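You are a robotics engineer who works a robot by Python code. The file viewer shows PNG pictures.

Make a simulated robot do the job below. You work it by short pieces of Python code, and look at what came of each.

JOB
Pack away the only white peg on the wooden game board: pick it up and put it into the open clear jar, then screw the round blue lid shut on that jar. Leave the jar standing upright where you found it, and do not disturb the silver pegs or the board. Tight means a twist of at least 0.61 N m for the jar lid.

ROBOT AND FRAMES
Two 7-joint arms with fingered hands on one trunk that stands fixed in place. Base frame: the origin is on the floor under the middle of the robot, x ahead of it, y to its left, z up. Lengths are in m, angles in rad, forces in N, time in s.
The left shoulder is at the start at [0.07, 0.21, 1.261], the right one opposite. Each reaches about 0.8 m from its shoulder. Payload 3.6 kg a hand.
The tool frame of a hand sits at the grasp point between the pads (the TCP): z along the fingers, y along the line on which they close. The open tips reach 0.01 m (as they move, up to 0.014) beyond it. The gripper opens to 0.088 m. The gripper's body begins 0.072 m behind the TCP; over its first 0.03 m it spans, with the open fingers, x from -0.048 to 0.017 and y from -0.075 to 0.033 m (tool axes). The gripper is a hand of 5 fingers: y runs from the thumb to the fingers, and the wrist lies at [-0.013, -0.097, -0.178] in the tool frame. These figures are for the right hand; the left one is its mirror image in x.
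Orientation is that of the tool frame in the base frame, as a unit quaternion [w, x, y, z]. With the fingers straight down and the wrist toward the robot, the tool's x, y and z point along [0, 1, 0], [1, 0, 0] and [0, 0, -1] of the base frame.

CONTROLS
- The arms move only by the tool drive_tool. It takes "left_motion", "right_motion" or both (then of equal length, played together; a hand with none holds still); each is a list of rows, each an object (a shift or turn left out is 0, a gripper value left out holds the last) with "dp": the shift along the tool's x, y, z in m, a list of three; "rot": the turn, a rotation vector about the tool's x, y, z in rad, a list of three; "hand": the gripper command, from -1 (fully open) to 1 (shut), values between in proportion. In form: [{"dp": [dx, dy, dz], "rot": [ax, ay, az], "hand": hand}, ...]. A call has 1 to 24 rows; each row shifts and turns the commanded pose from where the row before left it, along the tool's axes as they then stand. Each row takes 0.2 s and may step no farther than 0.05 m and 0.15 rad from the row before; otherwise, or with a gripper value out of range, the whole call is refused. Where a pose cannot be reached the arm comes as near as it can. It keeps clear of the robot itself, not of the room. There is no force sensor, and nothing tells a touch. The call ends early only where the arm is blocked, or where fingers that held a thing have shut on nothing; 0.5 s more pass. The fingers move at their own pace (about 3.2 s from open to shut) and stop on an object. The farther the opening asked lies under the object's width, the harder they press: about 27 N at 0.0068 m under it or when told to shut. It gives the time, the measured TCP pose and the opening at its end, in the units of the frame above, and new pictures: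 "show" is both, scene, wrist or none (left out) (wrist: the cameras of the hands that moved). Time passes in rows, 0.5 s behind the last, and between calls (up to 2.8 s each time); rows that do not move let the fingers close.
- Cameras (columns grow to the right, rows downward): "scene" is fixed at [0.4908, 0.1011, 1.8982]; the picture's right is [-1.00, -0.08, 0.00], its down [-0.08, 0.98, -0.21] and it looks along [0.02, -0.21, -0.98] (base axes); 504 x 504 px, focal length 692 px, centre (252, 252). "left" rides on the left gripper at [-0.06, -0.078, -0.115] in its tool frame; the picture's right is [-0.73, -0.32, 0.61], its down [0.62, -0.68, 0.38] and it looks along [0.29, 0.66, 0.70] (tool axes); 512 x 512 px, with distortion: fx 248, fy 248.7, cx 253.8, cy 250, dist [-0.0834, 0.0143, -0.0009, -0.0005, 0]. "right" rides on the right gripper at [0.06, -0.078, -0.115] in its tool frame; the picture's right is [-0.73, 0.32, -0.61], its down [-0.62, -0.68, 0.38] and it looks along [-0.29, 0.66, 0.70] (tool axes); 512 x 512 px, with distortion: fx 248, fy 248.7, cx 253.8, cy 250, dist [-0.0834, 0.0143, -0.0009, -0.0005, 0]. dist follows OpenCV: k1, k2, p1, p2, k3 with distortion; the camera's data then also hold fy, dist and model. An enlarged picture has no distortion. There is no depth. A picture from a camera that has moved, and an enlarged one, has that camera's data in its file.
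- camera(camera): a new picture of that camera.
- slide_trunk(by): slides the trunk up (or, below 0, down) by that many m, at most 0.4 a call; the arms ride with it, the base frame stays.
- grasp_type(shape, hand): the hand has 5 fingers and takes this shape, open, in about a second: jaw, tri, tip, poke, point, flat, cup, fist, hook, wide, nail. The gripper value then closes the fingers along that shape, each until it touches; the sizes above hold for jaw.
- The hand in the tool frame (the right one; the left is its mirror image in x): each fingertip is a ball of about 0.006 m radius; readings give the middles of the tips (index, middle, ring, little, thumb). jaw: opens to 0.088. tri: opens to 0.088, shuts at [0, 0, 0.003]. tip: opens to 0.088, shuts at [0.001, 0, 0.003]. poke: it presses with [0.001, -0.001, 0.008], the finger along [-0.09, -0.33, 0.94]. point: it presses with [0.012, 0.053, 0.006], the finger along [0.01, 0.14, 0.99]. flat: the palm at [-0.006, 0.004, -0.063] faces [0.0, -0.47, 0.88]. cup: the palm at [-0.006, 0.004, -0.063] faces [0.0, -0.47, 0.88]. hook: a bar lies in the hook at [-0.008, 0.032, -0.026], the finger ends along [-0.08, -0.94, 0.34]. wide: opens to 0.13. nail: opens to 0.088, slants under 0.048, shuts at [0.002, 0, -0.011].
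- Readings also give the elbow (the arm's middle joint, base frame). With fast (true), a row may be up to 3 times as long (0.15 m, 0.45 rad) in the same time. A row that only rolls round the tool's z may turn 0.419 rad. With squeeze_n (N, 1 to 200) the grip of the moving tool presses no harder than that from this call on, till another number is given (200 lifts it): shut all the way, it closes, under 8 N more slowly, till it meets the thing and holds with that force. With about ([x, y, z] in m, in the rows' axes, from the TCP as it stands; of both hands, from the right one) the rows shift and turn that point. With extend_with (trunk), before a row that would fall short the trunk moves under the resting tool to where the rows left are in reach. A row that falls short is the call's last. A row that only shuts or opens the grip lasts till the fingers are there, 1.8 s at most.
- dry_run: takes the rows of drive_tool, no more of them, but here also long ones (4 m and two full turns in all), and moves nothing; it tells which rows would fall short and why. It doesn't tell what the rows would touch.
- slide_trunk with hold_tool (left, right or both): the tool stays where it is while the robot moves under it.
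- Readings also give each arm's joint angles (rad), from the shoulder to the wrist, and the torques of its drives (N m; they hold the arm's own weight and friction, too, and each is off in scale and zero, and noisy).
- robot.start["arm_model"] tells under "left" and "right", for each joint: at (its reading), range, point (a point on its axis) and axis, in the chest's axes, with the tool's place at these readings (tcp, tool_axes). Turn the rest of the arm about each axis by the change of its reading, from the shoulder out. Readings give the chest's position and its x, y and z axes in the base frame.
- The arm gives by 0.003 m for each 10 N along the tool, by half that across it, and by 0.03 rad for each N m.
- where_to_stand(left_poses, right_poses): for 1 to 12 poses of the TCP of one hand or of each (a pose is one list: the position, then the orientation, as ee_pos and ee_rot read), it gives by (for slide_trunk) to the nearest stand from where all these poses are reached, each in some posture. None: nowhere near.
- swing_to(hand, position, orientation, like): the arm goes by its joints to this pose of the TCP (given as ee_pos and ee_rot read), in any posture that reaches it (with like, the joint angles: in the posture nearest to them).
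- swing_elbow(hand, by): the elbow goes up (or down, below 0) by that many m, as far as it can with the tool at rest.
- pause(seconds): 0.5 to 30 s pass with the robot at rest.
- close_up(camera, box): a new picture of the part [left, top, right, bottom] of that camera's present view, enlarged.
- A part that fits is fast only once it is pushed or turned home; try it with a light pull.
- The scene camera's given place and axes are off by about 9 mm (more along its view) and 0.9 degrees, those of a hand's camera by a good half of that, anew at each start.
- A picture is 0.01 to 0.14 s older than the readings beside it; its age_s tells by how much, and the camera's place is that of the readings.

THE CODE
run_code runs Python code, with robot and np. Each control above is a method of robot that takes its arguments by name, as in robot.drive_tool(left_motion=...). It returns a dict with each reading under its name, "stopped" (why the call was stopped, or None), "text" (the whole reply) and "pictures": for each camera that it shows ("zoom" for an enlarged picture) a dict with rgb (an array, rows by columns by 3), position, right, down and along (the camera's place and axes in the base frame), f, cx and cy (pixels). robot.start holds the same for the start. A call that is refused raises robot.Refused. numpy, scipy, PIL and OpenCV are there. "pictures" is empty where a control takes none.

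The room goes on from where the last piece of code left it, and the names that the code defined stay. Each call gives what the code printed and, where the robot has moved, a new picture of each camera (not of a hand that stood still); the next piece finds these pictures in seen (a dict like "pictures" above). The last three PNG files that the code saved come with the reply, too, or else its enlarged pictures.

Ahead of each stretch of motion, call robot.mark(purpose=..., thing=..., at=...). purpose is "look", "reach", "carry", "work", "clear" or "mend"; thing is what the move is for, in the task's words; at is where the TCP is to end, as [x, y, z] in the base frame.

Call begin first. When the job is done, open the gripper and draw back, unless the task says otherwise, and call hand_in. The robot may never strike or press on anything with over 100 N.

Request:
begin()

```text
The code runs in /workdir/runs/start0.
clock: 0.0
left_ee_pos: [0.5344, 0.1877, 1.3697]
left_ee_rot: [0.001, 0.706, 0.708, 0.0]
left_finger_gap: 0.088
left_shape: jaw
left_fingertips: [[-0.0048, 0.0488, 0.0016], [0.0089, 0.0505, 0.0021], [0.0229, 0.0502, 0.0001], [0.0355, 0.0472, -0.0158], [-0.0005, -0.0502, 0.0004]]
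left_joint angles: [-0.438, 2.541, 0.864, 1.566, 2.002, -1.19, 0.738]
left_joint torques: [8.57, 3.48, 2.68, -3.15, -0.27, 0.59, 0.21]
left_elbow: [0.1971, 0.3669, 1.4952]
right_ee_pos: [0.4434, -0.1705, 1.3113]
right_ee_rot: [0.0, 0.708, 0.707, 0.0]
right_finger_gap: 0.0878
right_shape: jaw
right_fingertips: [[0.0058, 0.0489, 0.0019], [-0.0085, 0.0502, 0.0032], [-0.0234, 0.0505, 0.0003], [-0.0358, 0.0482, -0.0156], [0.0004, -0.0503, 0.0002]]
right_joint angles: [-0.222, 2.421, 0.764, 2.066, 1.92, -1.096, 1.051]
right_joint torques: [7.74, 5.66, 5.46, -3.78, -0.45, 0.24, 0.08]
right_elbow: [0.1441, -0.3984, 1.4969]
trunk travel left (down, up): [-0.797, 0.143]
chest position: [0.0026, 0.0009, 1.2621]
chest axes: [[1.0, 0.0002, -0.0022], [-0.0002, 1.0, 0.0], [0.0022, 0.0, 1.0]]
at 0 s; pictures: scene, right, left
```

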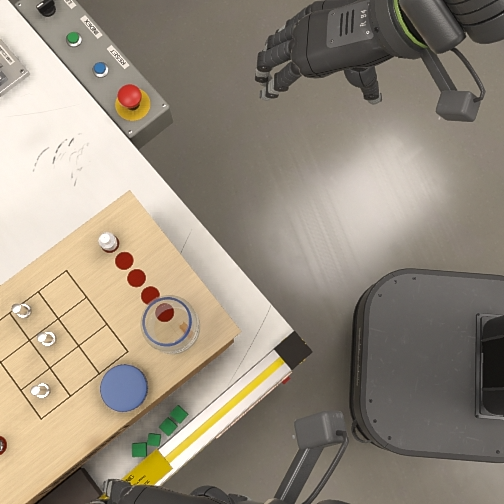

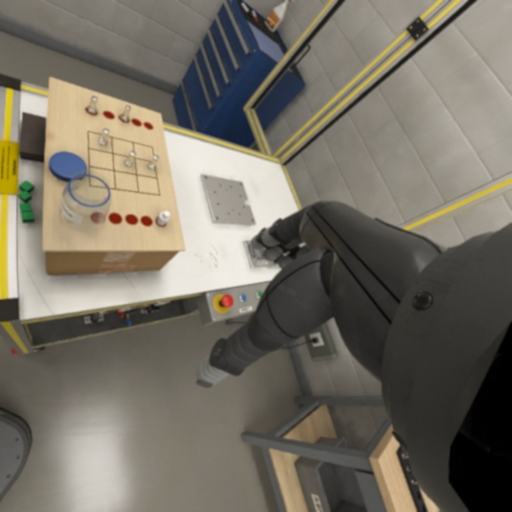

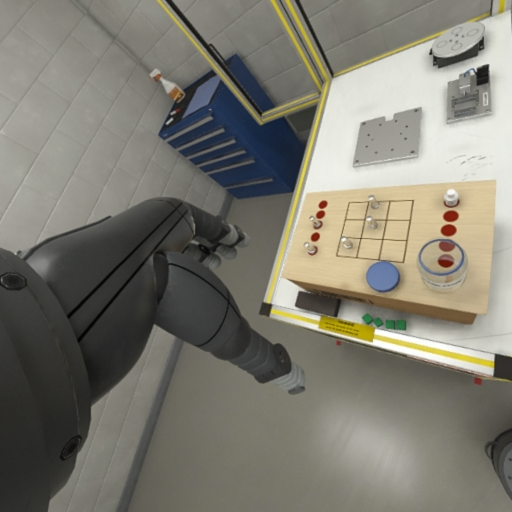

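```python
from PIL import Image
import json
s=robot.start
print(s.keys())
for k,v in s['pictures'].items():
    print(k,{a:(b if a!='rgb' else b.shape) for a,b in v.items()})
print(s['arm_model'])
z1=robot.close_up(camera='scene',box=[80,210,230,430])
print({a:(b if a!='rgb' else b.shape) for a,b in z1['pictures']['zoom'].items()})
z2=robot.close_up(camera='left',box=[350,170,510,330])
z3=robot.close_up(camera='right',box=[30,130,190,290])
for i,z in enumerate([z1,z2,z3]):
    Image.fromarray(z['pictures']['zoom']['rgb']).save(f'z{i}.png')
```

```text
dict_keys(['stopped', 'text', 'clock', 'left_ee_pos', 'left_ee_rot', 'left_finger_gap', 'left_shape', 'left_fingertips', 'left_joint angles', 'left_joint torques', 'left_elbow', 'right_ee_pos', 'right_ee_rot', 'right_finger_gap', 'right_shape', 'right_fingertips', 'right_joint angles', 'right_joint torques', 'right_elbow', 'trunk travel left (down, up)', 'chest position', 'chest axes', 'pictures', 'arm_model'])
scene {'position': array([0.4908, 0.1011, 1.8982]), 'right': array([-0.997, -0.077,  0.   ]), 'down': array([-0.0754,  0.9756, -0.2063]), 'along': array([ 0.0159, -0.2057, -0.9785]), 'f': 692.4, 'cx': 252.0, 'cy': 252.0, 'age_s': 0.045, 'rgb': (504, 504, 3)}
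right {'position': array([ 0.3649, -0.1101,  1.4257]), 'right': array([ 0.3208, -0.7263,  0.608 ]), 'down': array([-0.6811, -0.6229, -0.3848]), 'along': array([ 0.6582, -0.2907, -0.6944]), 'f': 248.0, 'cx': 253.8, 'cy': 250.0, 'fy': 248.7, 'dist': array([-0.0834,  0.0143, -0.0009, -0.0005,  0.    ]), 'model': 'radial', 'age_s': 0.054, 'rgb': (512, 512, 3)}
left {'position': array([0.4556, 0.1269, 1.4857]), 'right': array([-0.323 , -0.7268, -0.6062]), 'down': array([-0.6826,  0.6226, -0.3828]), 'along': array([ 0.6556,  0.2901, -0.6972]), 'f': 248.0, 'cx': 253.8, 'cy': 250.0, 'fy': 248.7, 'dist': array([-0.0834,  0.0143, -0.0009, -0.0005,  0.    ]), 'model': 'radial', 'age_s': 0.043, 'rgb': (512, 512, 3)}
{'left': {'at': [-0.4372, 2.5412, 0.86324, 1.56486, 2.00154, -1.18997, 0.73758], 'range': [[-1.15192, 2.96706], [-0.40143, 2.56563], [-2.56563, 2.56563], [0.03491, 2.51327], [-2.86234, 2.86234], [-1.41372, 1.41372], [-3.00197, 3.00197]], 'point': [[0.0673, 0.1424, 0.0003], [0.0673, 0.2103, 0.0003], [0.0993, 0.2623, 0.0691], [0.1964, 0.3654, 0.2332], [0.2784, 0.3238, 0.2661], [0.4313, 0.2003, 0.2898], [0.4646, 0.2003, 0.246]], 'axis': [[0.0, -1.0, 0.0], [0.9068, 0.0, -0.4215], [-0.3478, -0.565, -0.7482], [0.5344, 0.5363, -0.6533], [-0.7724, 0.6237, -0.1198], [-0.5351, -0.7406, -0.4064], [-0.6047, -0.0001, 0.7964]], 'slides': [False, False, False, False, False, False, False], 'tcp': [0.5289, 0.1877, 0.1124], 'tool_axes': [[-0.0007, 1.0, -0.0004], [1.0, 0.0007, 0.0037], [0.0037, -0.0004, -1.0]]}, 'right': {'at': [-0.22096, 2.42095, 0.7648, 2.06612, 1.92004, -1.09694, 1.05051], 'range': [[-1.15192, 2.96706], [-0.40143, 2.56563], [-2.56563, 2.56563], [0.03491, 2.51327], [-2.86234, 2.86234], [-1.41372, 1.41372], [-3.00197, 3.00197]], 'point': [[0.0673, -0.1423, 0.0003], [0.0673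, -0.2102, 0.0003], [0.0823, -0.271, 0.0678], [0.1407, -0.3975, 0.2337], [0.2147, -0.3353, 0.2478], [0.3393, -0.1826, 0.2291], [0.3726, -0.1825, 0.1853]], 'axis': [[0.0, -1.0, 0.0], [-0.9761, 0.0, 0.2171], [0.1632, -0.6598, 0.7335], [-0.5725, 0.5422, 0.615], [0.6293, 0.7714, -0.0942], [0.6897, -0.4986, 0.5251], [0.6059, 0.0001, -0.7956]], 'slides': [False, False, False, False, False, False, False], 'tcp': [0.4371, -0.1699, 0.0518], 'tool_axes': [[0.0012, 1.0, 0.0011], [1.0, -0.0012, 0.0051], [0.0051, 0.0011, -1.0]]}}
{'position': array([0.4908, 0.1011, 1.8982]), 'right': array([-0.997, -0.077,  0.   ]), 'down': array([-0.0754,  0.9756, -0.2063]), 'along': array([ 0.0159, -0.2057, -0.9785]), 'f': 1586.1, 'cx': 474.2, 'cy': 96.2, 'age_s': 0.045, 'rgb': (504, 504, 3)}
at 0 s; pictures: z0.png, z1.png, z2.png
```

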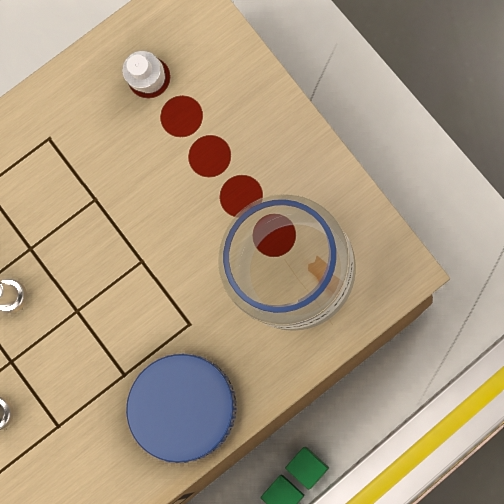

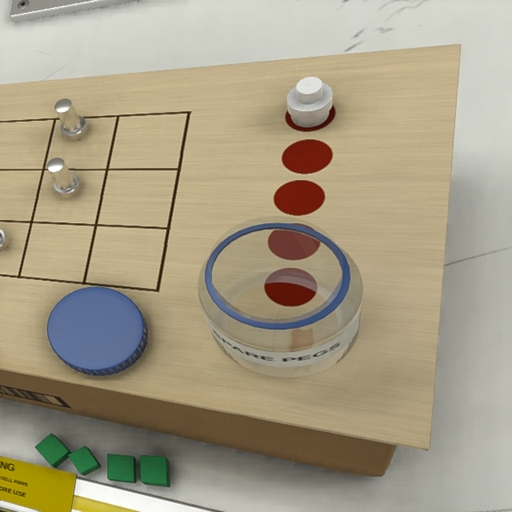

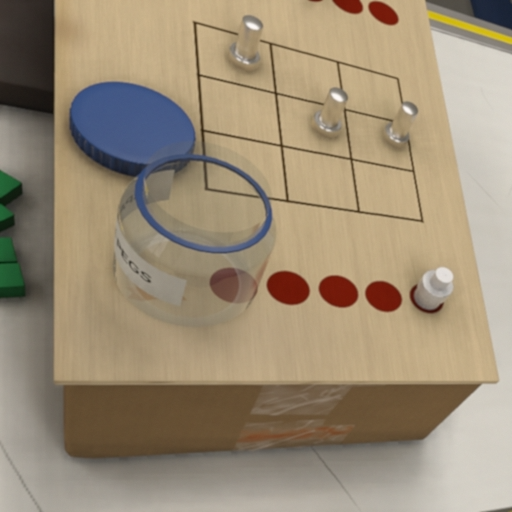

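```python
Z={}
def zoom(cam,box,name):
    r=robot.close_up(camera=cam,box=box)['pictures']['zoom']
    Z[name]=r
    Image.fromarray(r['rgb']).resize((1008,1008) if cam=='scene' else (1024,1024),Image.BICUBIC).save(name+'.png')
    print(name,{a:(b if a!='rgb' else b.shape) for a,b in r.items()})
    return r
Z['s0']=z1['pictures']['zoom'];Z['l0']=z2['pictures']['zoom'];Z['r0']=z3['pictures']['zoom']
zoom('scene',[90,285,220,415],'s1')
zoom('left',[360,210,480,330],'l1')
zoom('right',[35,140,125,230],'r1')
```

```text
s1 {'position': array([0.4908, 0.1011, 1.8982]), 'right': array([-0.997, -0.077,  0.   ]), 'down': array([-0.0754,  0.9756, -0.2063]), 'along': array([ 0.0159, -0.2057, -0.9785]), 'f': 2684.2, 'cx': 628.1, 'cy': -127.9, 'age_s': 0.045, 'rgb': (504, 504, 3)}
l1 {'position': array([0.4556, 0.1269, 1.4857]), 'right': array([-0.323 , -0.7268, -0.6062]), 'down': array([-0.6826,  0.6226, -0.3828]), 'along': array([ 0.6556,  0.2901, -0.6972]), 'f': 927.7, 'cx': -404.2, 'cy': 173.7, 'age_s': 0.043, 'rgb': (512, 512, 3)}
r1 {'position': array([ 0.3649, -0.1101,  1.4257]), 'right': array([ 0.3208, -0.7263,  0.608 ]), 'down': array([-0.6811, -0.6229, -0.3848]), 'along': array([ 0.6582, -0.2907, -0.6944]), 'f': 1214.4, 'cx': 1156.9, 'cy': 595.2, 'age_s': 0.054, 'rgb': (512, 512, 3)}
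at 0 s; pictures: s1.png, l1.png, r1.png
```

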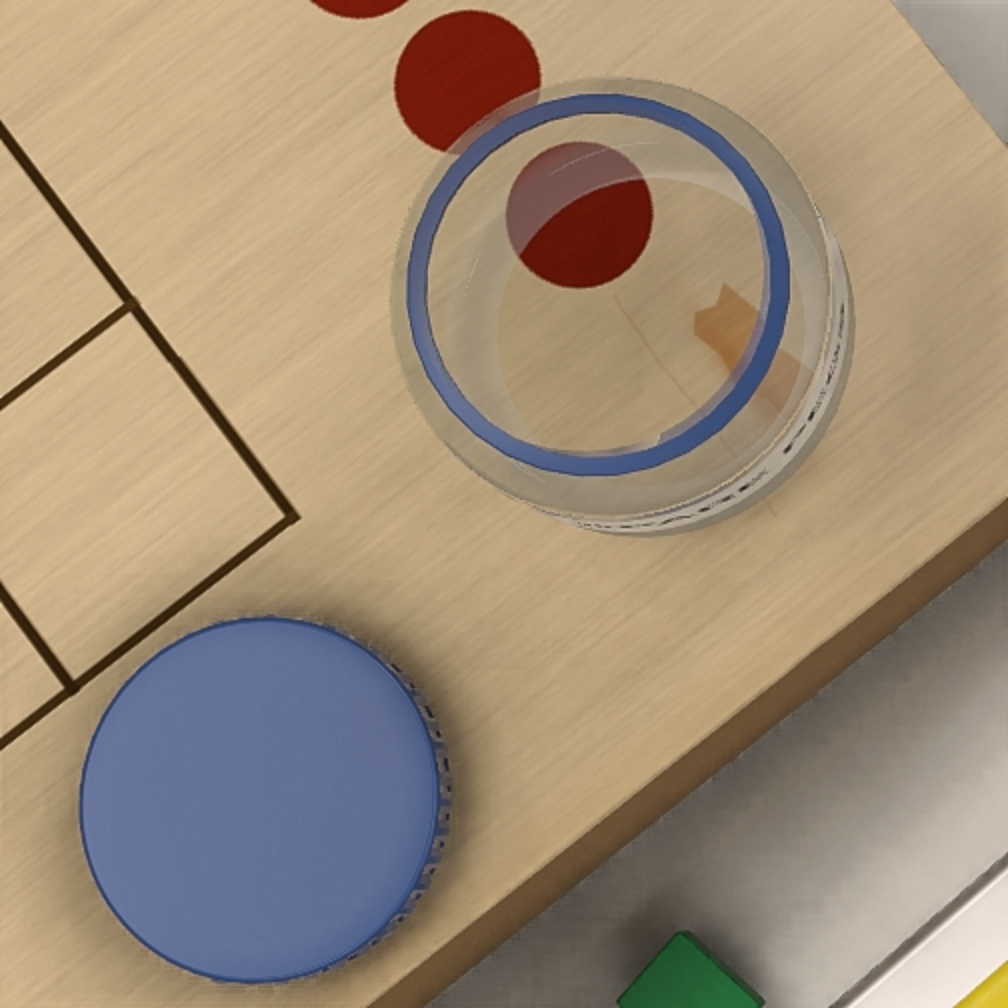

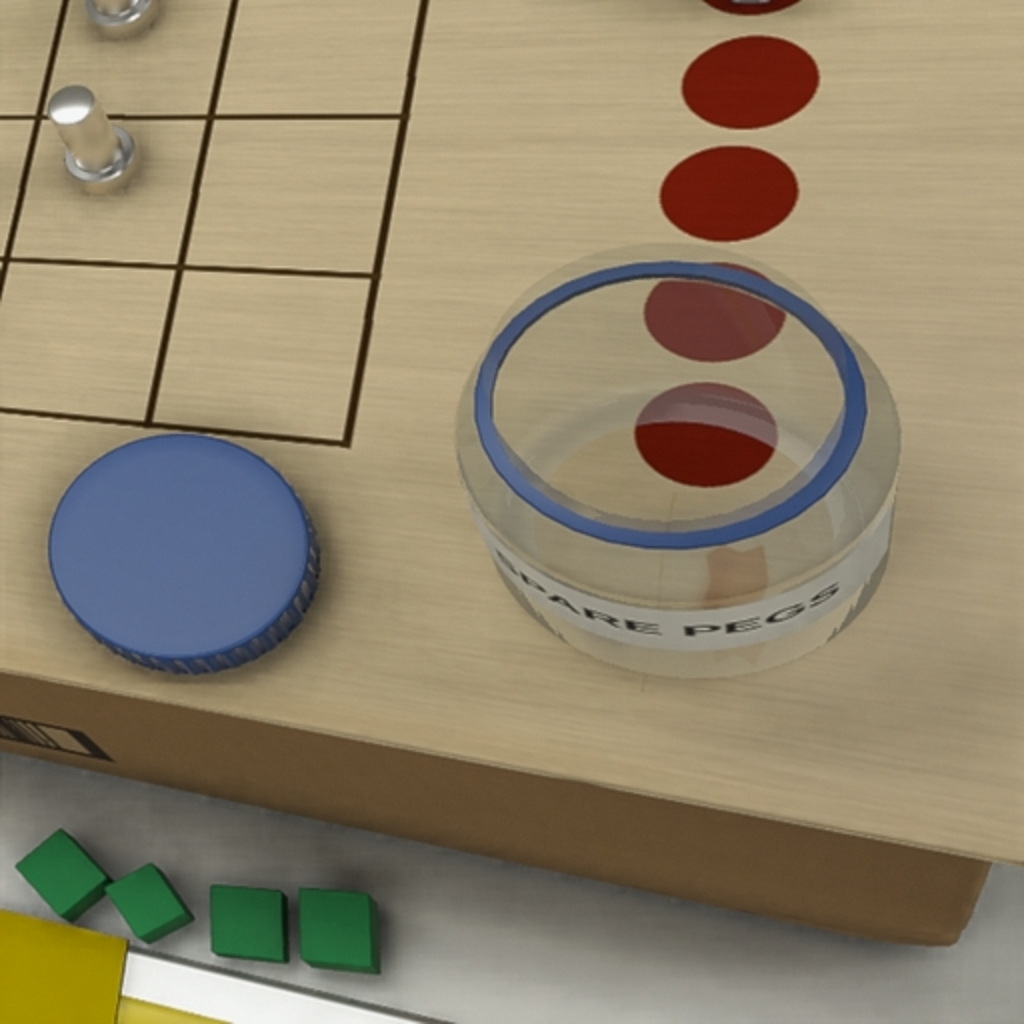

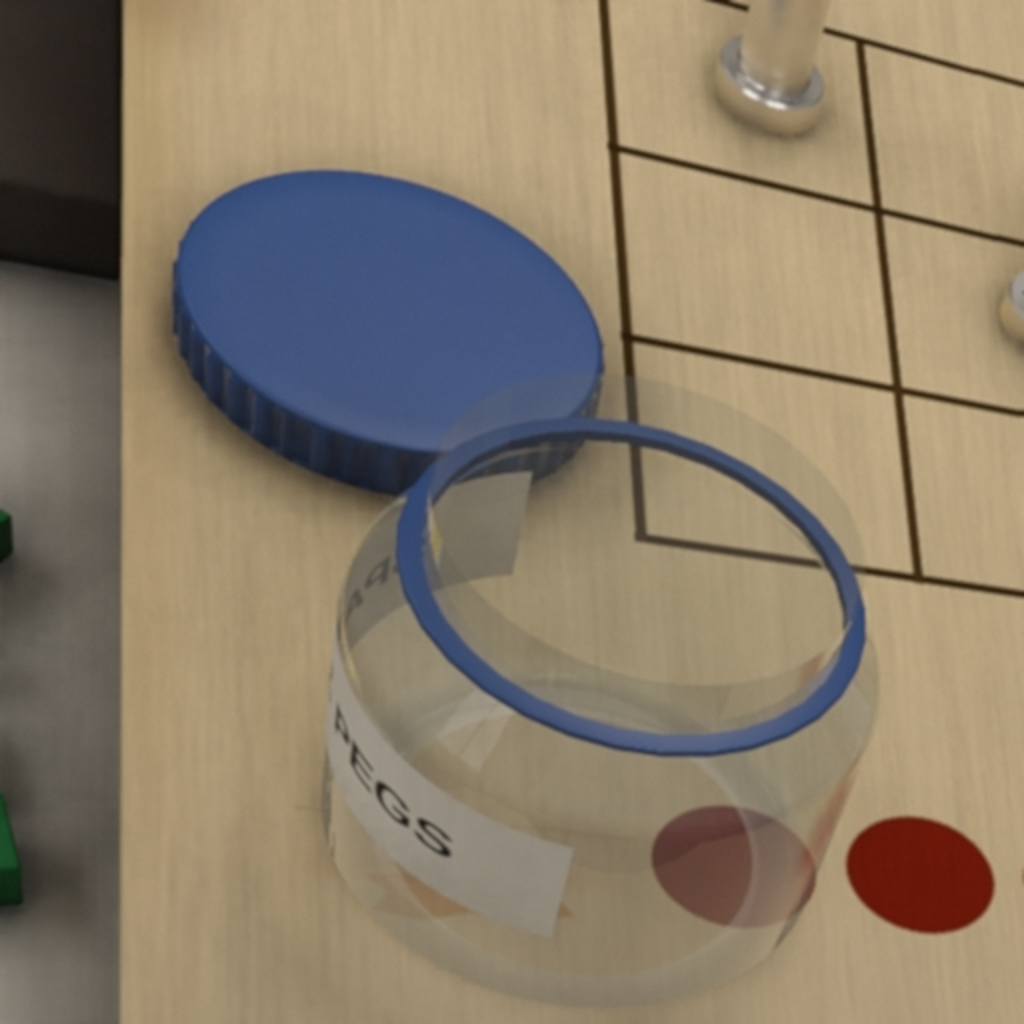

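```python
zoom('scene',[80,215,140,275],'s2')
zoom('left',[427,175,477,225],'l2')
zoom('right',[138,193,188,243],'r2')
```

```text
s2 {'position': array([0.4908, 0.1011, 1.8982]), 'right': array([-0.997, -0.077,  0.   ]), 'down': array([-0.0754,  0.9756, -0.2063]), 'along': array([ 0.0159, -0.2057, -0.9785]), 'f': 5815.9, 'cx': 1444.8, 'cy': 310.8, 'age_s': 0.045, 'rgb': (504, 504, 3)}
l2 {'position': array([0.4556, 0.1269, 1.4857]), 'right': array([-0.323 , -0.7268, -0.6062]), 'down': array([-0.6826,  0.6226, -0.3828]), 'along': array([ 0.6556,  0.2901, -0.6972]), 'f': 2118.6, 'cx': -1544.1, 'cy': 709.7, 'age_s': 0.043, 'rgb': (512, 512, 3)}
r2 {'position': array([ 0.3649, -0.1101,  1.4257]), 'right': array([ 0.3208, -0.7263,  0.608 ]), 'down': array([-0.6811, -0.6229, -0.3848]), 'along': array([ 0.6582, -0.2907, -0.6944]), 'f': 2435.4, 'cx': 1161.3, 'cy': 575.6, 'age_s': 0.054, 'rgb': (512, 512, 3)}
at 0 s; pictures: s2.png, l2.png, r2.png
```

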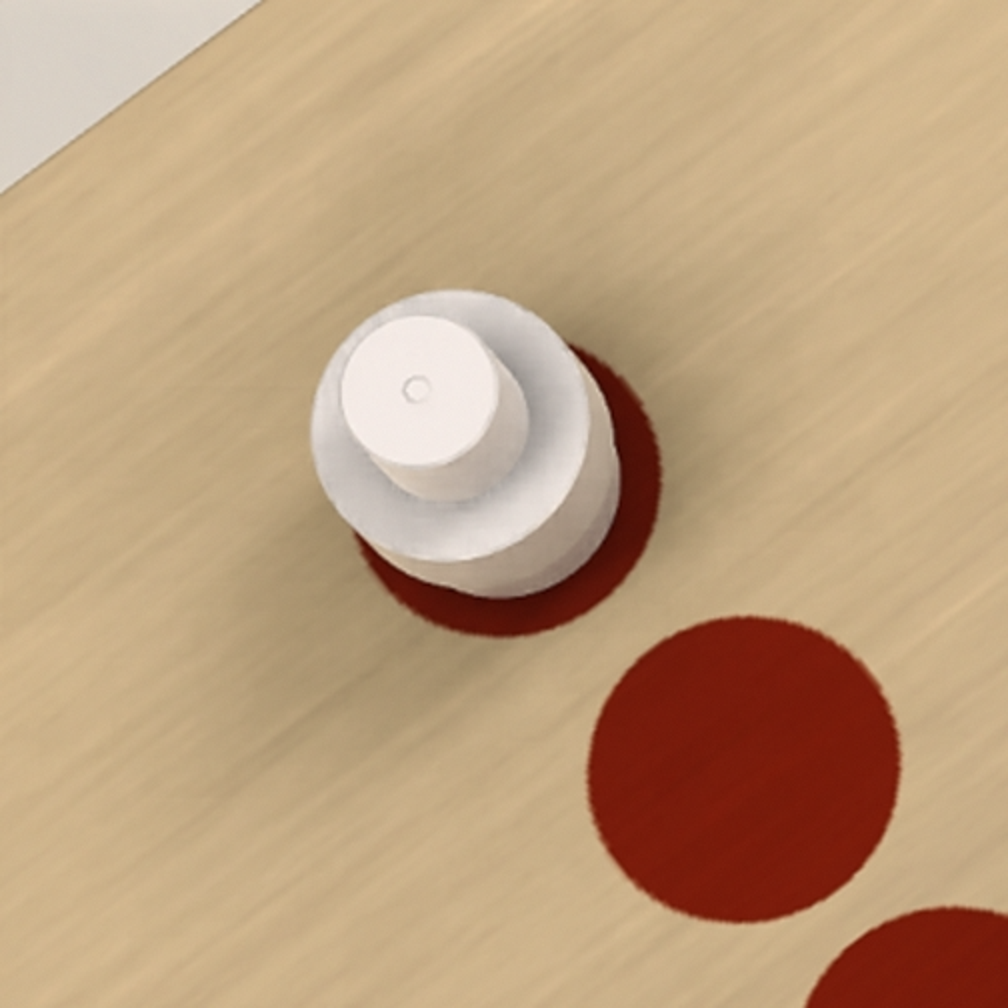

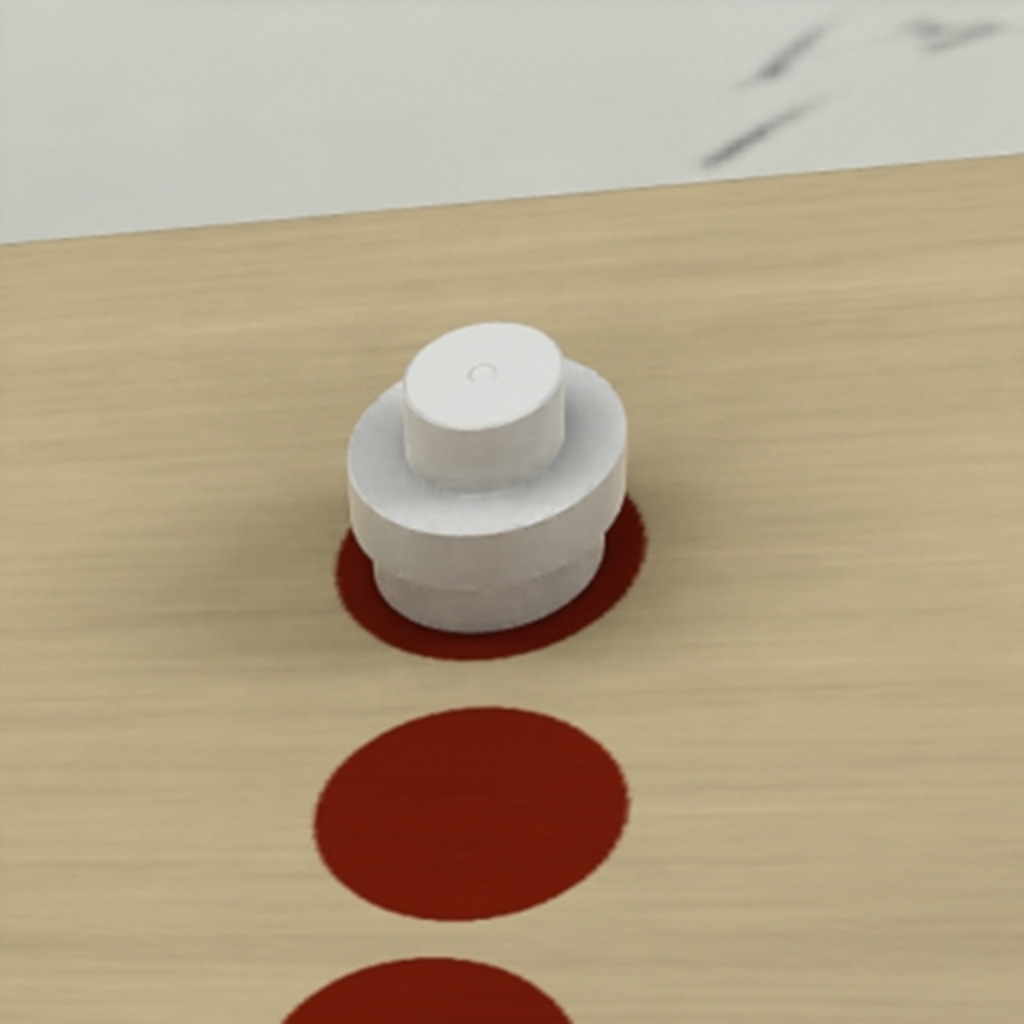

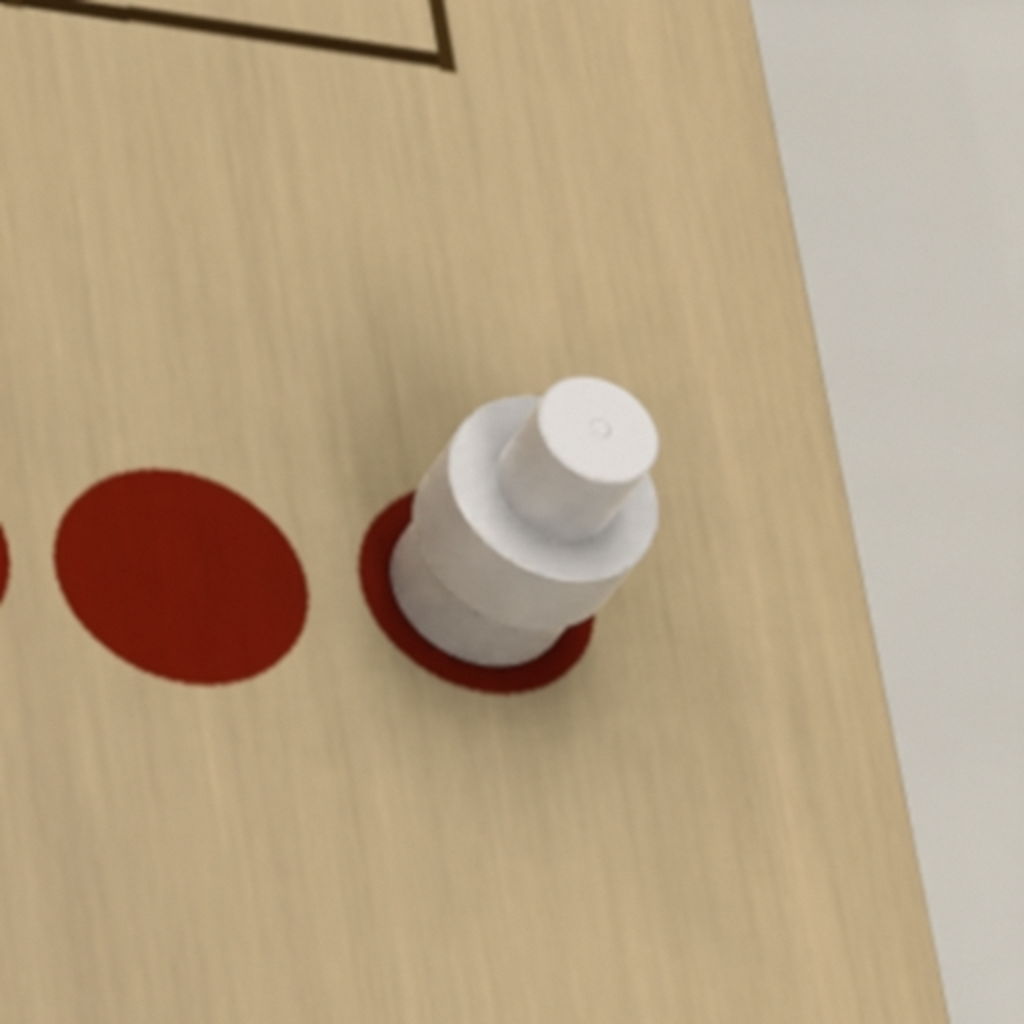

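```python
import cv2
from scipy.optimize import least_squares
from scipy.spatial.transform import Rotation as Rot
np.set_printoptions(precision=4,suppress=True,linewidth=150)
def camR(c): 
    M=np.stack([c['right'],c['down'],c['along']],1)
    U,_,Vt=np.linalg.svd(M); return U@Vt
def nrm(c,u,v):
    if 'dist' in c:
        K=np.array([[c['f'],0,c['cx']],[0,c['fy'],c['cy']],[0,0,1]])
        p=cv2.undistortPointsIter(np.array([[[u,v]]],float),K,np.array(c['dist']),None,None,(3,100,1e-9))[0,0]
        return np.array([p[0],p[1],1])
    return np.array([(u-c['cx'])/c['f'],(v-c['cy'])/c['f'],1])
def ray(c,u,v):
    d=camR(c)@nrm(c,u,v); return np.array(c['position']),d/np.linalg.norm(d)
def tri(rays):
    A=np.zeros((3,3));b=np.zeros(3)
    for o,d in rays:
        M=np.eye(3)-np.outer(d,d);A+=M;b+=M@o
    p=np.linalg.solve(A,b)
    return p,np.array([np.linalg.norm(np.cross(p-o,d)) for o,d in rays])
obs={
'pegtop':[('s2',416/2,389/2),('l2',482/2,374/2),('r2',600/2,429/2)],
'red2':[('s2',744/2,769/2),('l2',472/2,814/2),('r2',181/2,577/2)],
'red5':[('s1',579.5/2,215/2),('l1',706/2,434.5/2),('r1',733/2,866/2)],
'g00':[('s1',293/2,517/2),('l1',346/2,443/2),('r1',641/2,538/2)],
'g10':[('s1',131/2,303/2),('l1',376/2,275/2),('r1',919/2,577/2)],
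'g01':[('s1',74/2,689/2),('l1',149/2,424/2),('r1',627/2,337/2)],
'corner1':[('s0',449,281),('l0',429,449),('r0',54,381)],
}
for k,o in obs.items():
    rs=[ray(Z[n],u,v) for n,u,v in o]
    print(k,tri(rs),tri(rs[1:]))
```

```text
pegtop (array([ 0.7016, -0.0864,  0.9881]), array([0.008 , 0.0009, 0.0077])) (array([ 0.6964, -0.0816,  0.9931]), array([0.0033, 0.0033]))
red2 (array([ 0.6783, -0.0637,  0.9529]), array([0.0086, 0.0011, 0.0078])) (array([ 0.6733, -0.059 ,  0.9578]), array([0.0031, 0.0031]))
red5 (array([0.6136, 0.0046, 0.9565]), array([0.009 , 0.0025, 0.0068])) (array([0.6104, 0.0086, 0.9583]), array([0.0022, 0.0022]))
g00 (array([0.6585, 0.0609, 0.9557]), array([0.0088, 0.0031, 0.0065])) (array([0.6566, 0.0649, 0.955 ]), array([0.0025, 0.0025]))
g10 (array([0.6915, 0.026 , 0.9548]), array([0.0088, 0.0025, 0.007 ])) (array([0.6887, 0.03  , 0.9558]), array([0.0028, 0.0028]))
g01 (array([0.6931, 0.093 , 0.9556]), array([0.0087, 0.0033, 0.0063])) (array([0.6919, 0.0972, 0.954 ]), array([0.0025, 0.0025]))
corner1 (array([0.5068, 0.0228, 0.9592]), array([0.0086, 0.0032, 0.0055])) (array([0.5041, 0.0262, 0.9591]), array([0.0013, 0.0013]))
at 0 s; pictures: none, as the robot has not moved
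```

```python
from scipy import ndimage as ndi
def chan(rgb,kind):
    a=rgb.astype(float)
    if kind=='blue': return a[...,2]-a[...,0]
    if kind=='red': return -a[...,1]
    if kind=='gray': return a.mean(2)
def contour(name,kind,seed,thr,outer=True):
    im=ndi.gaussian_filter(chan(Z[name]['rgb'],kind),0.7)
    up=cv2.resize(im,None,fx=4,fy=4,interpolation=cv2.INTER_CUBIC)
    m=(up>thr).astype(np.uint8)
    lab,n=ndi.label(m)
    l=lab[int(seed[1]*4),int(seed[0]*4)]
    assert l>0,(name,seed)
    cs,h=cv2.findContours((lab==l).astype(np.uint8),cv2.RETR_CCOMP,cv2.CHAIN_APPROX_NONE)
    cs=sorted(cs,key=lambda c:-cv2.contourArea(c))
    c=cs[0 if outer else 1][:,0,:].astype(float)
    c=(c+0.5)/4
    return c[np.linspace(0,len(c)-1,41).astype(int)[:-1]]
for n,p in [('s1',(130,400)),('l1',(90,275)),('r1',(190,150)),('s1',(300,51)),('l1',(330,270)),('r1',(340,372)),('s1',(50,50)),('l1',(470,50)),('r1',(150,40)),('s1',(235,40))]:
    print(n,Z[n]['rgb'][p[1],p[0]])
def backproj(c,pts,z):
    out=[]
    for u,v in pts:
        o,d=ray(c,u,v); out.append(o+d*(z-o[2])/d[2])
    return np.array(out)
def fitc(P):
    A=np.c_[2*P[:,:2],np.ones(len(P))];b=(P[:,:2]**2).sum(1)
    s=np.linalg.lstsq(A,b,rcond=None)[0]; r=np.sqrt(s[2]+s[0]**2+s[1]**2)
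    return np.array([s[0],s[1],r,np.std(np.linalg.norm(P[:,:2]-s[:2],axis=1))])
ring={n:contour(n,'blue',p,10) for n,p in [('s1',(300,51)),('l1',(330,270))]}
ring['r1']=np.array([(398,545),(405,590),(435,642),(480,688),(540,724),(610,749),(690,757),(760,749),(820,718),(855,675),(866,620),(855,572),(825,523),(780,481),(720,447),(650,426),(580,418),(510,424),(460,443),(420,477),(403,512)])/2
lidc={'s1':np.array([(80,800),(95,728),(135,668),(195,628),(265,617),(330,633),(390,678),(428,740),(438,800),(425,868),(388,926),(325,969),(255,980),(190,965),(130,924),(92,865)])/2,
 'l1':np.array([(49,545),(65,494),(115,449),(185,434),(245,448),(293,490),(310,545),(295,597),(250,641),(180,659),(110,641),(65,598)])/2,
 'r1':np.array([(178,265),(200,215),(255,180),(330,170),(420,185),(505,222),(570,277),(601,340),(595,392),(420,451),(340,434),(260,392),(200,333)])/2}
for z in [1.0,1.02,1.03,1.04,1.05]:
    print('ring',z,[fitc(backproj(Z[n],p,z)) for n,p in ring.items()])
for z in [0.96,0.97,0.98]:
    print('lid',z,[fitc(backproj(Z[n],p,z)) for n,p in lidc.items()])
```

```text
s1 [100 114 152]
l1 [ 89 107 145]
r1 [ 67  87 129]
s1 [ 71  80 114]
l1 [ 60  80 120]
r1 [ 88 100 131]
s1 [206 179 140]
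l1 [183 167 132]
r1 [188 167 130]
s1 [116  24   9]
ring 1.0 [array([0.608 , 0.0128, 0.0319, 0.0001]), array([0.6108, 0.0178, 0.0337, 0.0001]), array([0.6194, 0.0423, 0.0337, 0.0002])]
ring 1.02 [array([0.6054, 0.0148, 0.0312, 0.0001]), array([0.6044, 0.0223, 0.0323, 0.0001]), array([0.6074, 0.0351, 0.0321, 0.0002])]
ring 1.03 [array([0.6041, 0.0158, 0.0309, 0.0001]), array([0.6012, 0.0246, 0.0317, 0.0001]), array([0.6015, 0.0316, 0.0313, 0.0002])]
ring 1.04 [array([0.6028, 0.0168, 0.0305, 0.0001]), array([0.598 , 0.0268, 0.031 , 0.0001]), array([0.5955, 0.028 , 0.0305, 0.0002])]
ring 1.05 [array([0.6015, 0.0178, 0.0302, 0.0001]), array([0.5948, 0.0291, 0.0303, 0.0001]), array([0.5895, 0.0244, 0.0297, 0.0002])]
lid 0.96 [array([0.6623, 0.1012, 0.0306, 0.0005]), array([0.6603, 0.1124, 0.0314, 0.0002]), array([0.6585, 0.1182, 0.0308, 0.0001])]
lid 0.97 [array([0.6605, 0.1012, 0.0303, 0.0005]), array([0.6564, 0.1127, 0.0308, 0.0002]), array([0.6522, 0.1133, 0.0301, 0.0001])]
lid 0.98 [array([0.6587, 0.1012, 0.03  , 0.0005]), array([0.6525, 0.113 , 0.0302, 0.0002]), array([0.6458, 0.1084, 0.0295, 0.0001])]
at 0 s; pictures: none, as the robot has not moved
```

```python
def enh(name,lo=2,hi=98):
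    a=Z[name]['rgb'].astype(float)
    b=a[...,2]/(a.sum(2)+1)
    g=ndi.gaussian_filter(b,0.8)
    g=np.clip((g-0.26)/(0.32-0.26),0,1)*255
    s=1008 if a.shape[0]==504 else 1024
    Image.fromarray(g.astype(np.uint8)).resize((s,s),Image.BICUBIC).save(name+'_e.png')
zoom('right',[55,168,115,228],'r3')
zoom('left',[410,232,474,296],'l3')
enh('r3');enh('l3')
```

```text
r3 {'position': array([ 0.3649, -0.1101,  1.4257]), 'right': array([ 0.3208, -0.7263,  0.608 ]), 'down': array([-0.6811, -0.6229, -0.3848]), 'along': array([ 0.6582, -0.2907, -0.6944]), 'f': 1846.5, 'cx': 1572.3, 'cy': 662.3, 'age_s': 0.054, 'rgb': (512, 512, 3)}
l3 {'position': array([0.4556, 0.1269, 1.4857]), 'right': array([-0.323 , -0.7268, -0.6062]), 'down': array([-0.6826,  0.6226, -0.3828]), 'along': array([ 0.6556,  0.2901, -0.6972]), 'f': 1704.4, 'cx': -1111.9, 'cy': 151.3, 'age_s': 0.043, 'rgb': (512, 512, 3)}
at 0 s; pictures: l3.png, r3_e.png, l3_e.png
```

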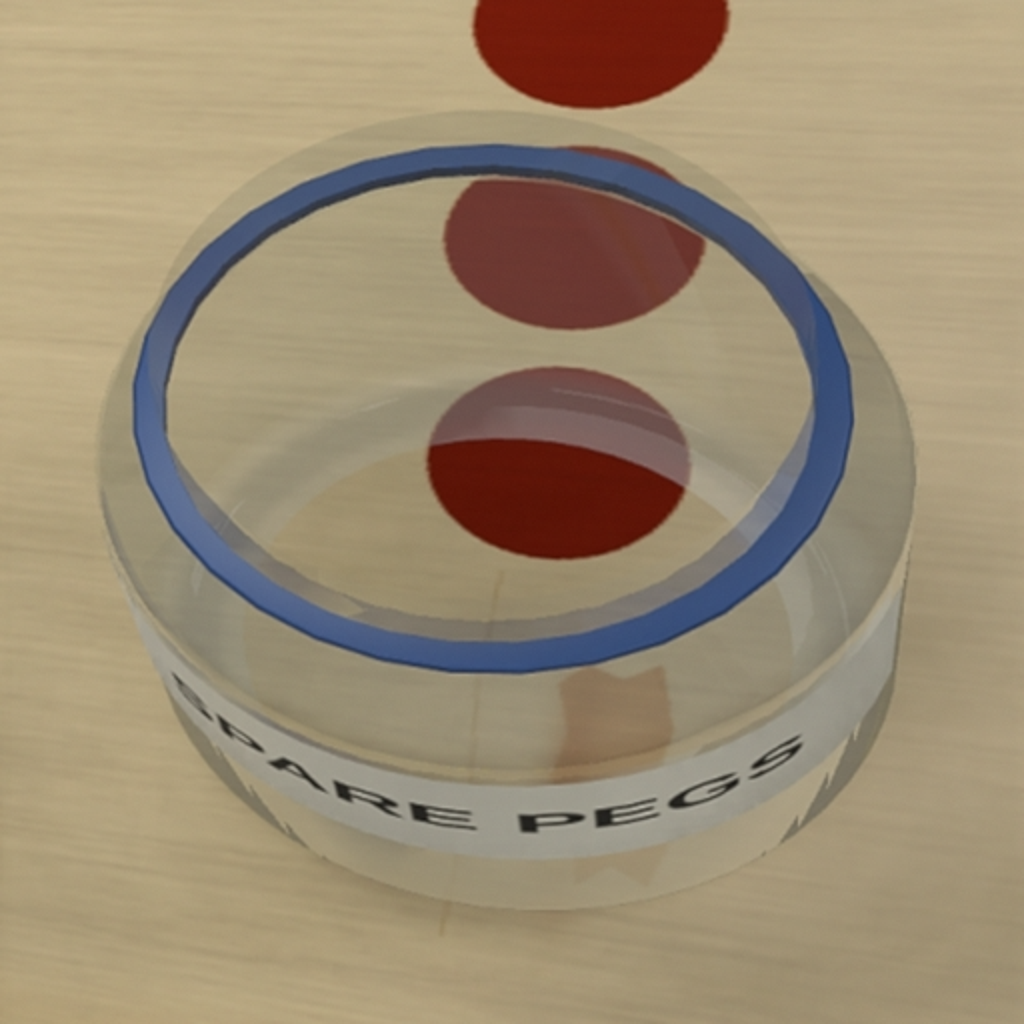

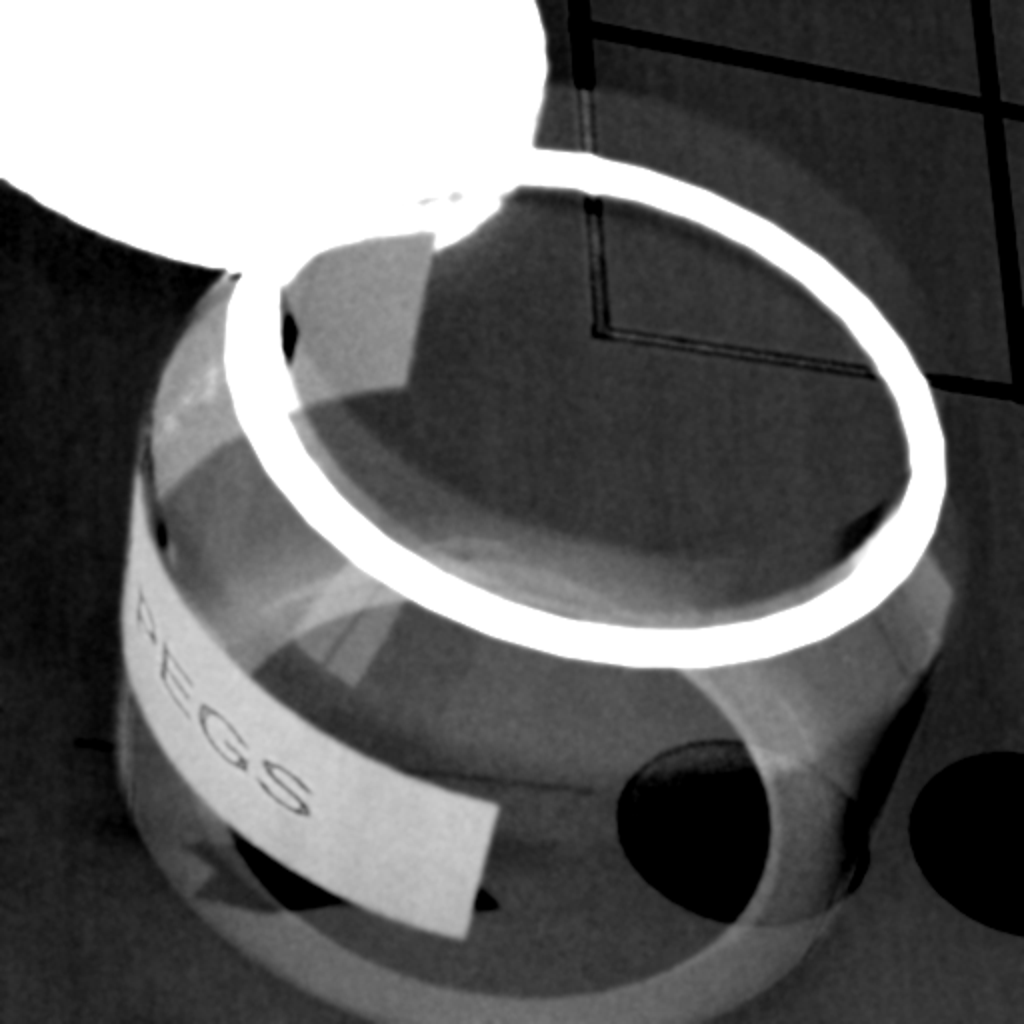

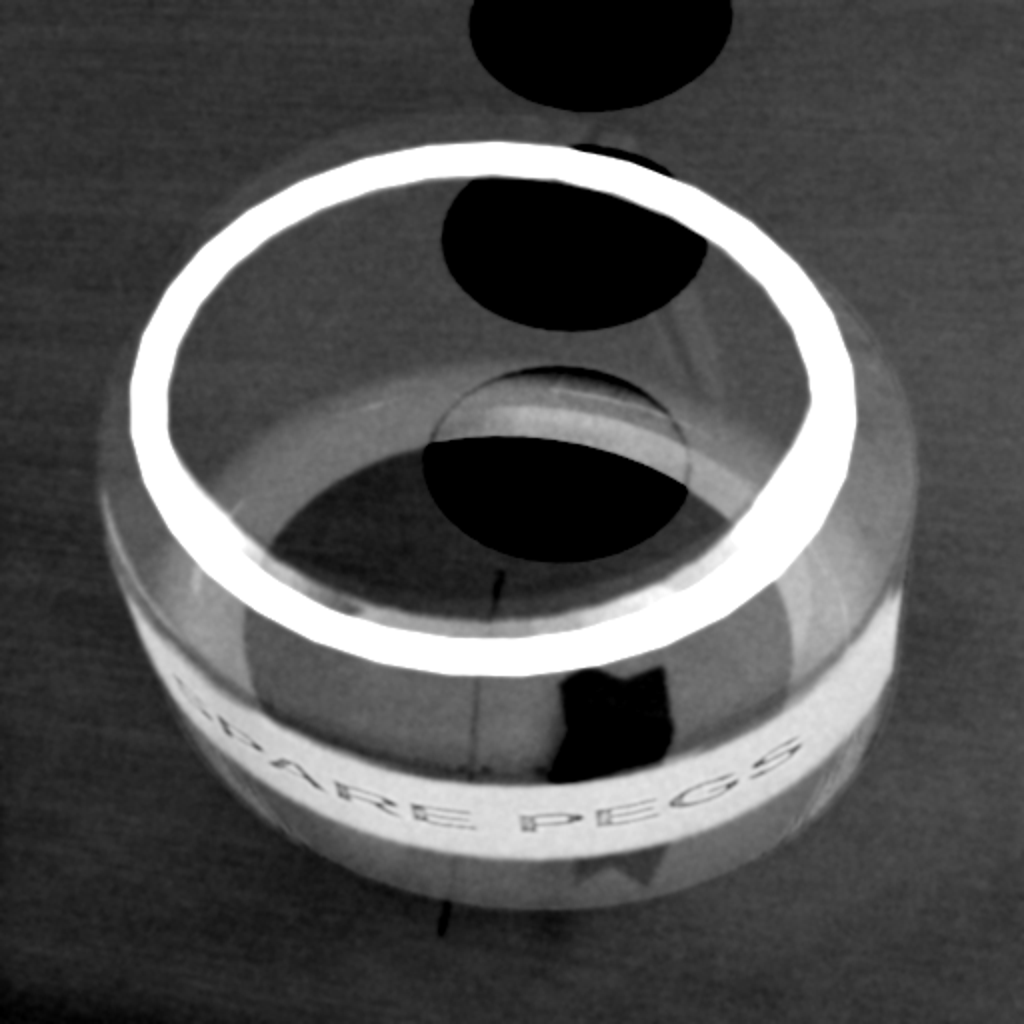

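```python
CAM={n:{'s':'scene','l':'left','r':'right'}[n[0]] for n in Z}
POSE={n:n[0]+'A' for n in Z}
def zoom(cam,box,name,pose=None,save=True):
    r=robot.close_up(camera=cam,box=[int(b) for b in box])['pictures']['zoom']
    Z[name]=r; CAM[name]=cam; POSE[name]=cam[0]+(pose or 'A') if cam!='scene' else 'sA'
    if save: Image.fromarray(r['rgb']).resize((1008,1008) if cam=='scene' else (1024,1024),Image.BICUBIC).save(name+'.png')
    return r
PT={k:list(v) for k,v in obs.items() if not k.startswith('red')}
PT['g30']=[('s0',50,139),('l0',189.5,112.5),('r2',447/2,63/2)]
PT['g20']=[('s0',95,200.5),('l1',404/2,116/2),('r0',359,211.5)]
PT['g11']=[('s0',78.5,312),('l1',181/2,267/2),('r1',898/2,389/2)]
Z['S']=s['pictures']['scene'];CAM['S']='scene';POSE['S']='sA'
PT['corner2']=[('l0',461,44),('r0',498,380.5)]
def redc(name,seed): return contour(name,'red',seed,-95)
CI={'ring':[(n,p) for n,p in ring.items()],'lid':[(n,p) for n,p in lidc.items()],
 'red2':[('s2',redc('s2',(372,385))),('l2',redc('l2',(236,407))),('r2',redc('r2',(90,288)))],
 'red3':[('s0',redc('s0',(209,156))),('l1',redc('l1',(364,96))),('r0',redc('r0',(338,291)))],
 'pegtopc':[('s2',np.array([(341,390),(420,316),(499,390),(420,466),(364,338),(476,443)])/2)],
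 'pegmid':[('s2',np.array([(311,428),(450,290),(588,425),(449,561),(352,523),(547,521)])/2),('l2',np.array([(348,465),(627,430),(470,535),(580,502),(380,518),(600,377)])/2),('r2',np.array([(449,465),(658,515),(575,582),(520,397),(490,548),(635,565)])/2)],
 'pegbase':[('l2',np.array([(374,573),(400,615),(470,633),(550,612),(595,573)])/2),('r2',np.array([(391,575),(420,635),(495,666),(540,655)])/2),('s2',np.array([(620,485),(590,562),(505,598)])/2)],
 'mouth':[('l3',np.array([(490,110),(350,133),(240,196),(630,130),(730,185)])/2),('r3',np.array([(580,85),(700,112),(800,172),(880,250),(925,325)])/2)],
 'jarsh':[('l3',np.array([(98,450),(916,470),(880,345),(103,510)])/2),('s1',np.array([(390,300),(610,77),(455,140),(750,125),(440,440)])/2),('r3',np.array([(165,360),(225,275),(955,600)])/2)],
 'jarbase':[('l3',np.array([(540,910),(400,888),(700,882)])/2),('r1',np.array([(600,1006),(480,985),(720,985)])/2)],
 'label_lo':[('l3',np.array([(530,859),(350,830),(240,767),(700,836),(820,765)])/2),('r3',np.array([(465,940),(350,905),(250,845),(170,765)])/2)],
 'label_hi':[('l3',np.array([(520,786),(350,760),(230,700),(700,762),(820,692)])/2),('r3',np.array([(498,805),(400,773),(300,720),(200,630)])/2)],
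}
# circle -> (centre key, z key)
CK={'ring':('jar','ring'),'mouth':('jar','mouth'),'jarsh':('jar','jarsh'),'jarbase':('jar','board'),'label_lo':('jar','label_lo'),'label_hi':('jar','label_hi'),'lid':('lid','lid'),'red2':('red2','board'),'red3':('red3','board'),'red4':('red4','board'),'pegtopc':('pegtop','pegtop'),'pegmid':('pegtop','pegmid'),'pegbase':('pegtop','board')}
def zkey(k): return 'board' if (k[0]=='g' or k.startswith('corner')) else k
X={}
for k,o in PT.items():
    p=tri([ray(Z[n],u,v) for n,u,v in o])[0]; X['xy_'+k]=p[:2]; X['z_'+zkey(k)]=p[2:]
for k,v in {'jar':(0.598,0.025),'lid':(0.655,0.112),'red2':(0.673,-0.059),'red3':(0.652,-0.036)}.items(): X['xy_'+k]=np.array(v)
for k,v in {'ring':1.037,'mouth':1.047,'jarsh':1.025,'label_lo':.98,'label_hi':1.0,'lid':.97,'pegmid':.98}.items(): X['z_'+k]=np.array([v])
for k in CI: X['r_'+k]=np.array([0.03 if k[:3] not in('red','peg') else 0.01])
def corr(c,cam,pose=None,X_=None):
    X_=X_ or X
    R=camR(c); d=X_['cam_'+cam].copy()
    if pose is not None and 'pose_'+pose in X_: d=d+X_['pose_'+pose]
    return np.array(c['position'])+R@d[:3], R@Rot.from_rotvec(d[3:]).as_matrix()
EXTRA=[]
def solve(verbose=True):
    for c in ['scene','left','right']: X.setdefault('cam_'+c,np.zeros(6))
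    used=set(n for o in PT.values() for n,_,_ in o)|set(n for o in CI.values() for n,_ in o)
    for n in used:
        if CAM[n]!='scene': X.setdefault('pose_'+POSE[n],np.zeros(6))
    keys=list(X); sz=np.cumsum([0]+[len(X[k]) for k in keys])
    NP={(k,i):nrm(Z[n],u,v) for k,o in PT.items() for i,(n,u,v) in enumerate(o)}
    NC={(k,i):np.array([nrm(Z[n],u,v) for u,v in p]) for k,o in CI.items() for i,(n,p) in enumerate(o)}
    rep={POSE[n]:n for n in used}
    def res(x,det=False):
        Y={k:x[sz[i]:sz[i+1]] for i,k in enumerate(keys)}; r=[];D={}
        C={ps:corr(Z[n],CAM[n],ps,Y) for ps,n in rep.items()}
        for k,o in PT.items():
            p=np.r_[Y['xy_'+k],Y['z_'+zkey(k)]]
            for i,(n,u,v) in enumerate(o):
                t,R=C[POSE[n]]; q=R.T@(p-t); e=(q[:2]/q[2]-NP[k,i][:2])*Z[n]['f']
                r.append(e/1.0); D[k,n]=e
        for k,o in CI.items():
            c=Y['xy_'+CK[k][0]]; z=Y['z_'+CK[k][1]][0]
            for i,(n,p) in enumerate(o):
                t,R=C[POSE[n]]; d=NC[k,i]@R.T; P=t+d*((z-t[2])/d[:,2])[:,None]
                e=np.linalg.norm(P[:,:2]-c,axis=1)-Y['r_'+k][0]
                r.append(e/(0.0003*max(1,np.sqrt(len(e)/10))*(3 if k in('jarsh','jarbase') else 1))); D[k,n]=np.sqrt((e**2).mean())*1000
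        for k in keys:
            if k=='cam_scene': r.append(Y[k]/np.array([.004,.004,.008,.009,.009,.009]))
            elif k.startswith('cam_'): r.append(Y[k]/np.array([.0025,.0025,.004,.005,.005,.005]))
            elif k.startswith('pose_'): r.append(Y[k]/np.array([.0004]*3+[.0015]*3))
        for f in EXTRA: r.append(f(Y))
        return D if det else np.concatenate(r)
    sol=least_squares(res,np.concatenate([X[k] for k in keys]),x_scale=0.001,loss='soft_l1',f_scale=2)
    cov=np.linalg.pinv(sol.jac.T@sol.jac); sd=np.sqrt(np.diag(cov))
    for i,k in enumerate(keys):
        X[k]=sol.x[sz[i]:sz[i+1]]
        if verbose: print(k,X[k],'+-',sd[sz[i]:sz[i+1]])
    print('cost',sol.cost)
    return res(sol.x,True)
D=solve()
for k,v in D.items(): print(k,np.round(v,2))
```

```text
xy_pegtop [ 0.6906 -0.0804] +- [0.005  0.0027]
z_pegtop [1.0027] +- [0.0074]
xy_g00 [0.6501 0.0632] +- [0.0046 0.0025]
z_board [0.9672] +- [0.0078]
xy_g10 [0.682 0.029] +- [0.0049 0.0024]
xy_g01 [0.684  0.0947] +- [0.005  0.0027]
xy_corner1 [0.5018 0.0256] +- [0.0032 0.0022]
xy_g30 [ 0.7446 -0.0392] +- [0.0057 0.0026]
xy_g20 [ 0.7135 -0.0048] +- [0.0053 0.0025]
xy_g11 [0.7155 0.0606] +- [0.0053 0.0026]
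xy_corner2 [ 0.6717 -0.1585] +- [0.0049 0.0033]
xy_jar [0.592  0.0271] +- [0.0038 0.0022]
xy_lid [0.648  0.1104] +- [0.0045 0.0027]
xy_red2 [ 0.6685 -0.0585] +- [0.0048 0.0025]
xy_red3 [ 0.6492 -0.0359] +- [0.0046 0.0024]
z_ring [1.0499] +- [0.0066]
z_mouth [1.0657] +- [0.0064]
z_jarsh [1.0345] +- [0.0074]
z_label_lo [0.9978] +- [0.0073]
z_label_hi [1.0279] +- [0.0069]
z_lid [0.9816] +- [0.0076]
z_pegmid [0.9897] +- [0.0075]
r_ring [0.0301] +- [0.0004]
r_lid [0.0298] +- [0.0004]
r_red2 [0.0126] +- [0.0002]
r_red3 [0.0124] +- [0.0002]
r_pegtopc [0.0061] +- [0.0002]
r_pegmid [0.0111] +- [0.0002]
r_pegbase [0.0094] +- [0.0002]
r_mouth [0.0268] +- [0.0005]
r_jarsh [0.035] +- [0.0006]
r_jarbase [0.0333] +- [0.0006]
r_label_lo [0.0361] +- [0.0006]
r_label_hi [0.036] +- [0.0006]
cam_scene [ 0.0004  0.0037  0.0015 -0.0075  0.0093 -0.0009] +- [0.0029 0.0025 0.0055 0.0029 0.0034 0.0037]
cam_left [ 0.0025 -0.0014  0.0026 -0.0045  0.0056  0.0022] +- [0.0023 0.0019 0.003  0.0034 0.0032 0.0032]
cam_right [ 0.0003 -0.001  -0.0066  0.0041  0.0079 -0.003 ] +- [0.0019 0.0023 0.0031 0.0034 0.0032 0.0031]
pose_lA [ 0.0001 -0.      0.     -0.0004  0.0004  0.0002] +- [0.0004 0.0004 0.0004 0.0015 0.0015 0.0015]
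pose_rA [ 0.     -0.     -0.0001  0.0003  0.0006 -0.0003] +- [0.0004 0.0004 0.0004 0.0015 0.0015 0.0015]
cost 52.53972988466559
('pegtop', 's2') [0.95 0.64]
('pegtop', 'l2') [ 0.44 -0.13]
('pegtop', 'r2') [0.11 0.17]
('g00', 's1') [-0.09 -0.06]
('g00', 'l1') [0.24 0.66]
('g00', 'r1') [ 0.29 -0.29]
('g10', 's1') [-0.1   0.27]
('g10', 'l1') [-0.13  0.33]
('g10', 'r1') [0.32 0.45]
('g01', 's1') [-0.13 -0.56]
('g01', 'l1') [-0.21  0.53]
('g01', 'r1') [-0.14 -0.17]
('corner1', 's0') [ 0.71 -1.66]
('corner1', 'l0') [-0.67  0.4 ]
('corner1', 'r0') [-0.07 -0.44]
('g30', 's0') [ 0.04 -0.46]
('g30', 'l0') [ 0.23 -0.26]
('g30', 'r2') [-0.17 -0.21]
('g20', 's0') [ 0.15 -0.49]
('g20', 'l1') [-0.19  0.13]
('g20', 'r0') [-0.1  -0.22]
('g11', 's0') [-0.77 -0.76]
('g11', 'l1') [0.03 0.45]
('g11', 'r1') [-0.39  0.11]
('corner2', 'l0') [-0.21  0.46]
('corner2', 'r0') [0.54 0.39]
('ring', 's1') 0.09
('ring', 'l1') 0.2
('ring', 'r1') 0.36
('lid', 's1') 0.49
('lid', 'l1') 0.14
('lid', 'r1') 0.12
('red2', 's2') 0.04
('red2', 'l2') 0.04
('red2', 'r2') 0.06
('red3', 's0') 0.09
('red3', 'l1') 0.15
('red3', 'r0') 0.2
('pegtopc', 's2') 0.15
('pegmid', 's2') 0.09
('pegmid', 'l2') 0.14
('pegmid', 'r2') 0.06
('pegbase', 'l2') 0.1
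('pegbase', 'r2') 0.08
('pegbase', 's2') 0.12
('mouth', 'l3') 0.32
('mouth', 'r3') 0.46
('jarsh', 'l3') 0.16
('jarsh', 's1') 0.21
('jarsh', 'r3') 0.26
('jarbase', 'l3') 0.56
('jarbase', 'r1') 0.86
('label_lo', 'l3') 0.21
('label_lo', 'r3') 0.12
('label_hi', 'l3') 0.24
('label_hi', 'r3') 0.06
at 0 s; pictures: none, as the robot has not moved
```

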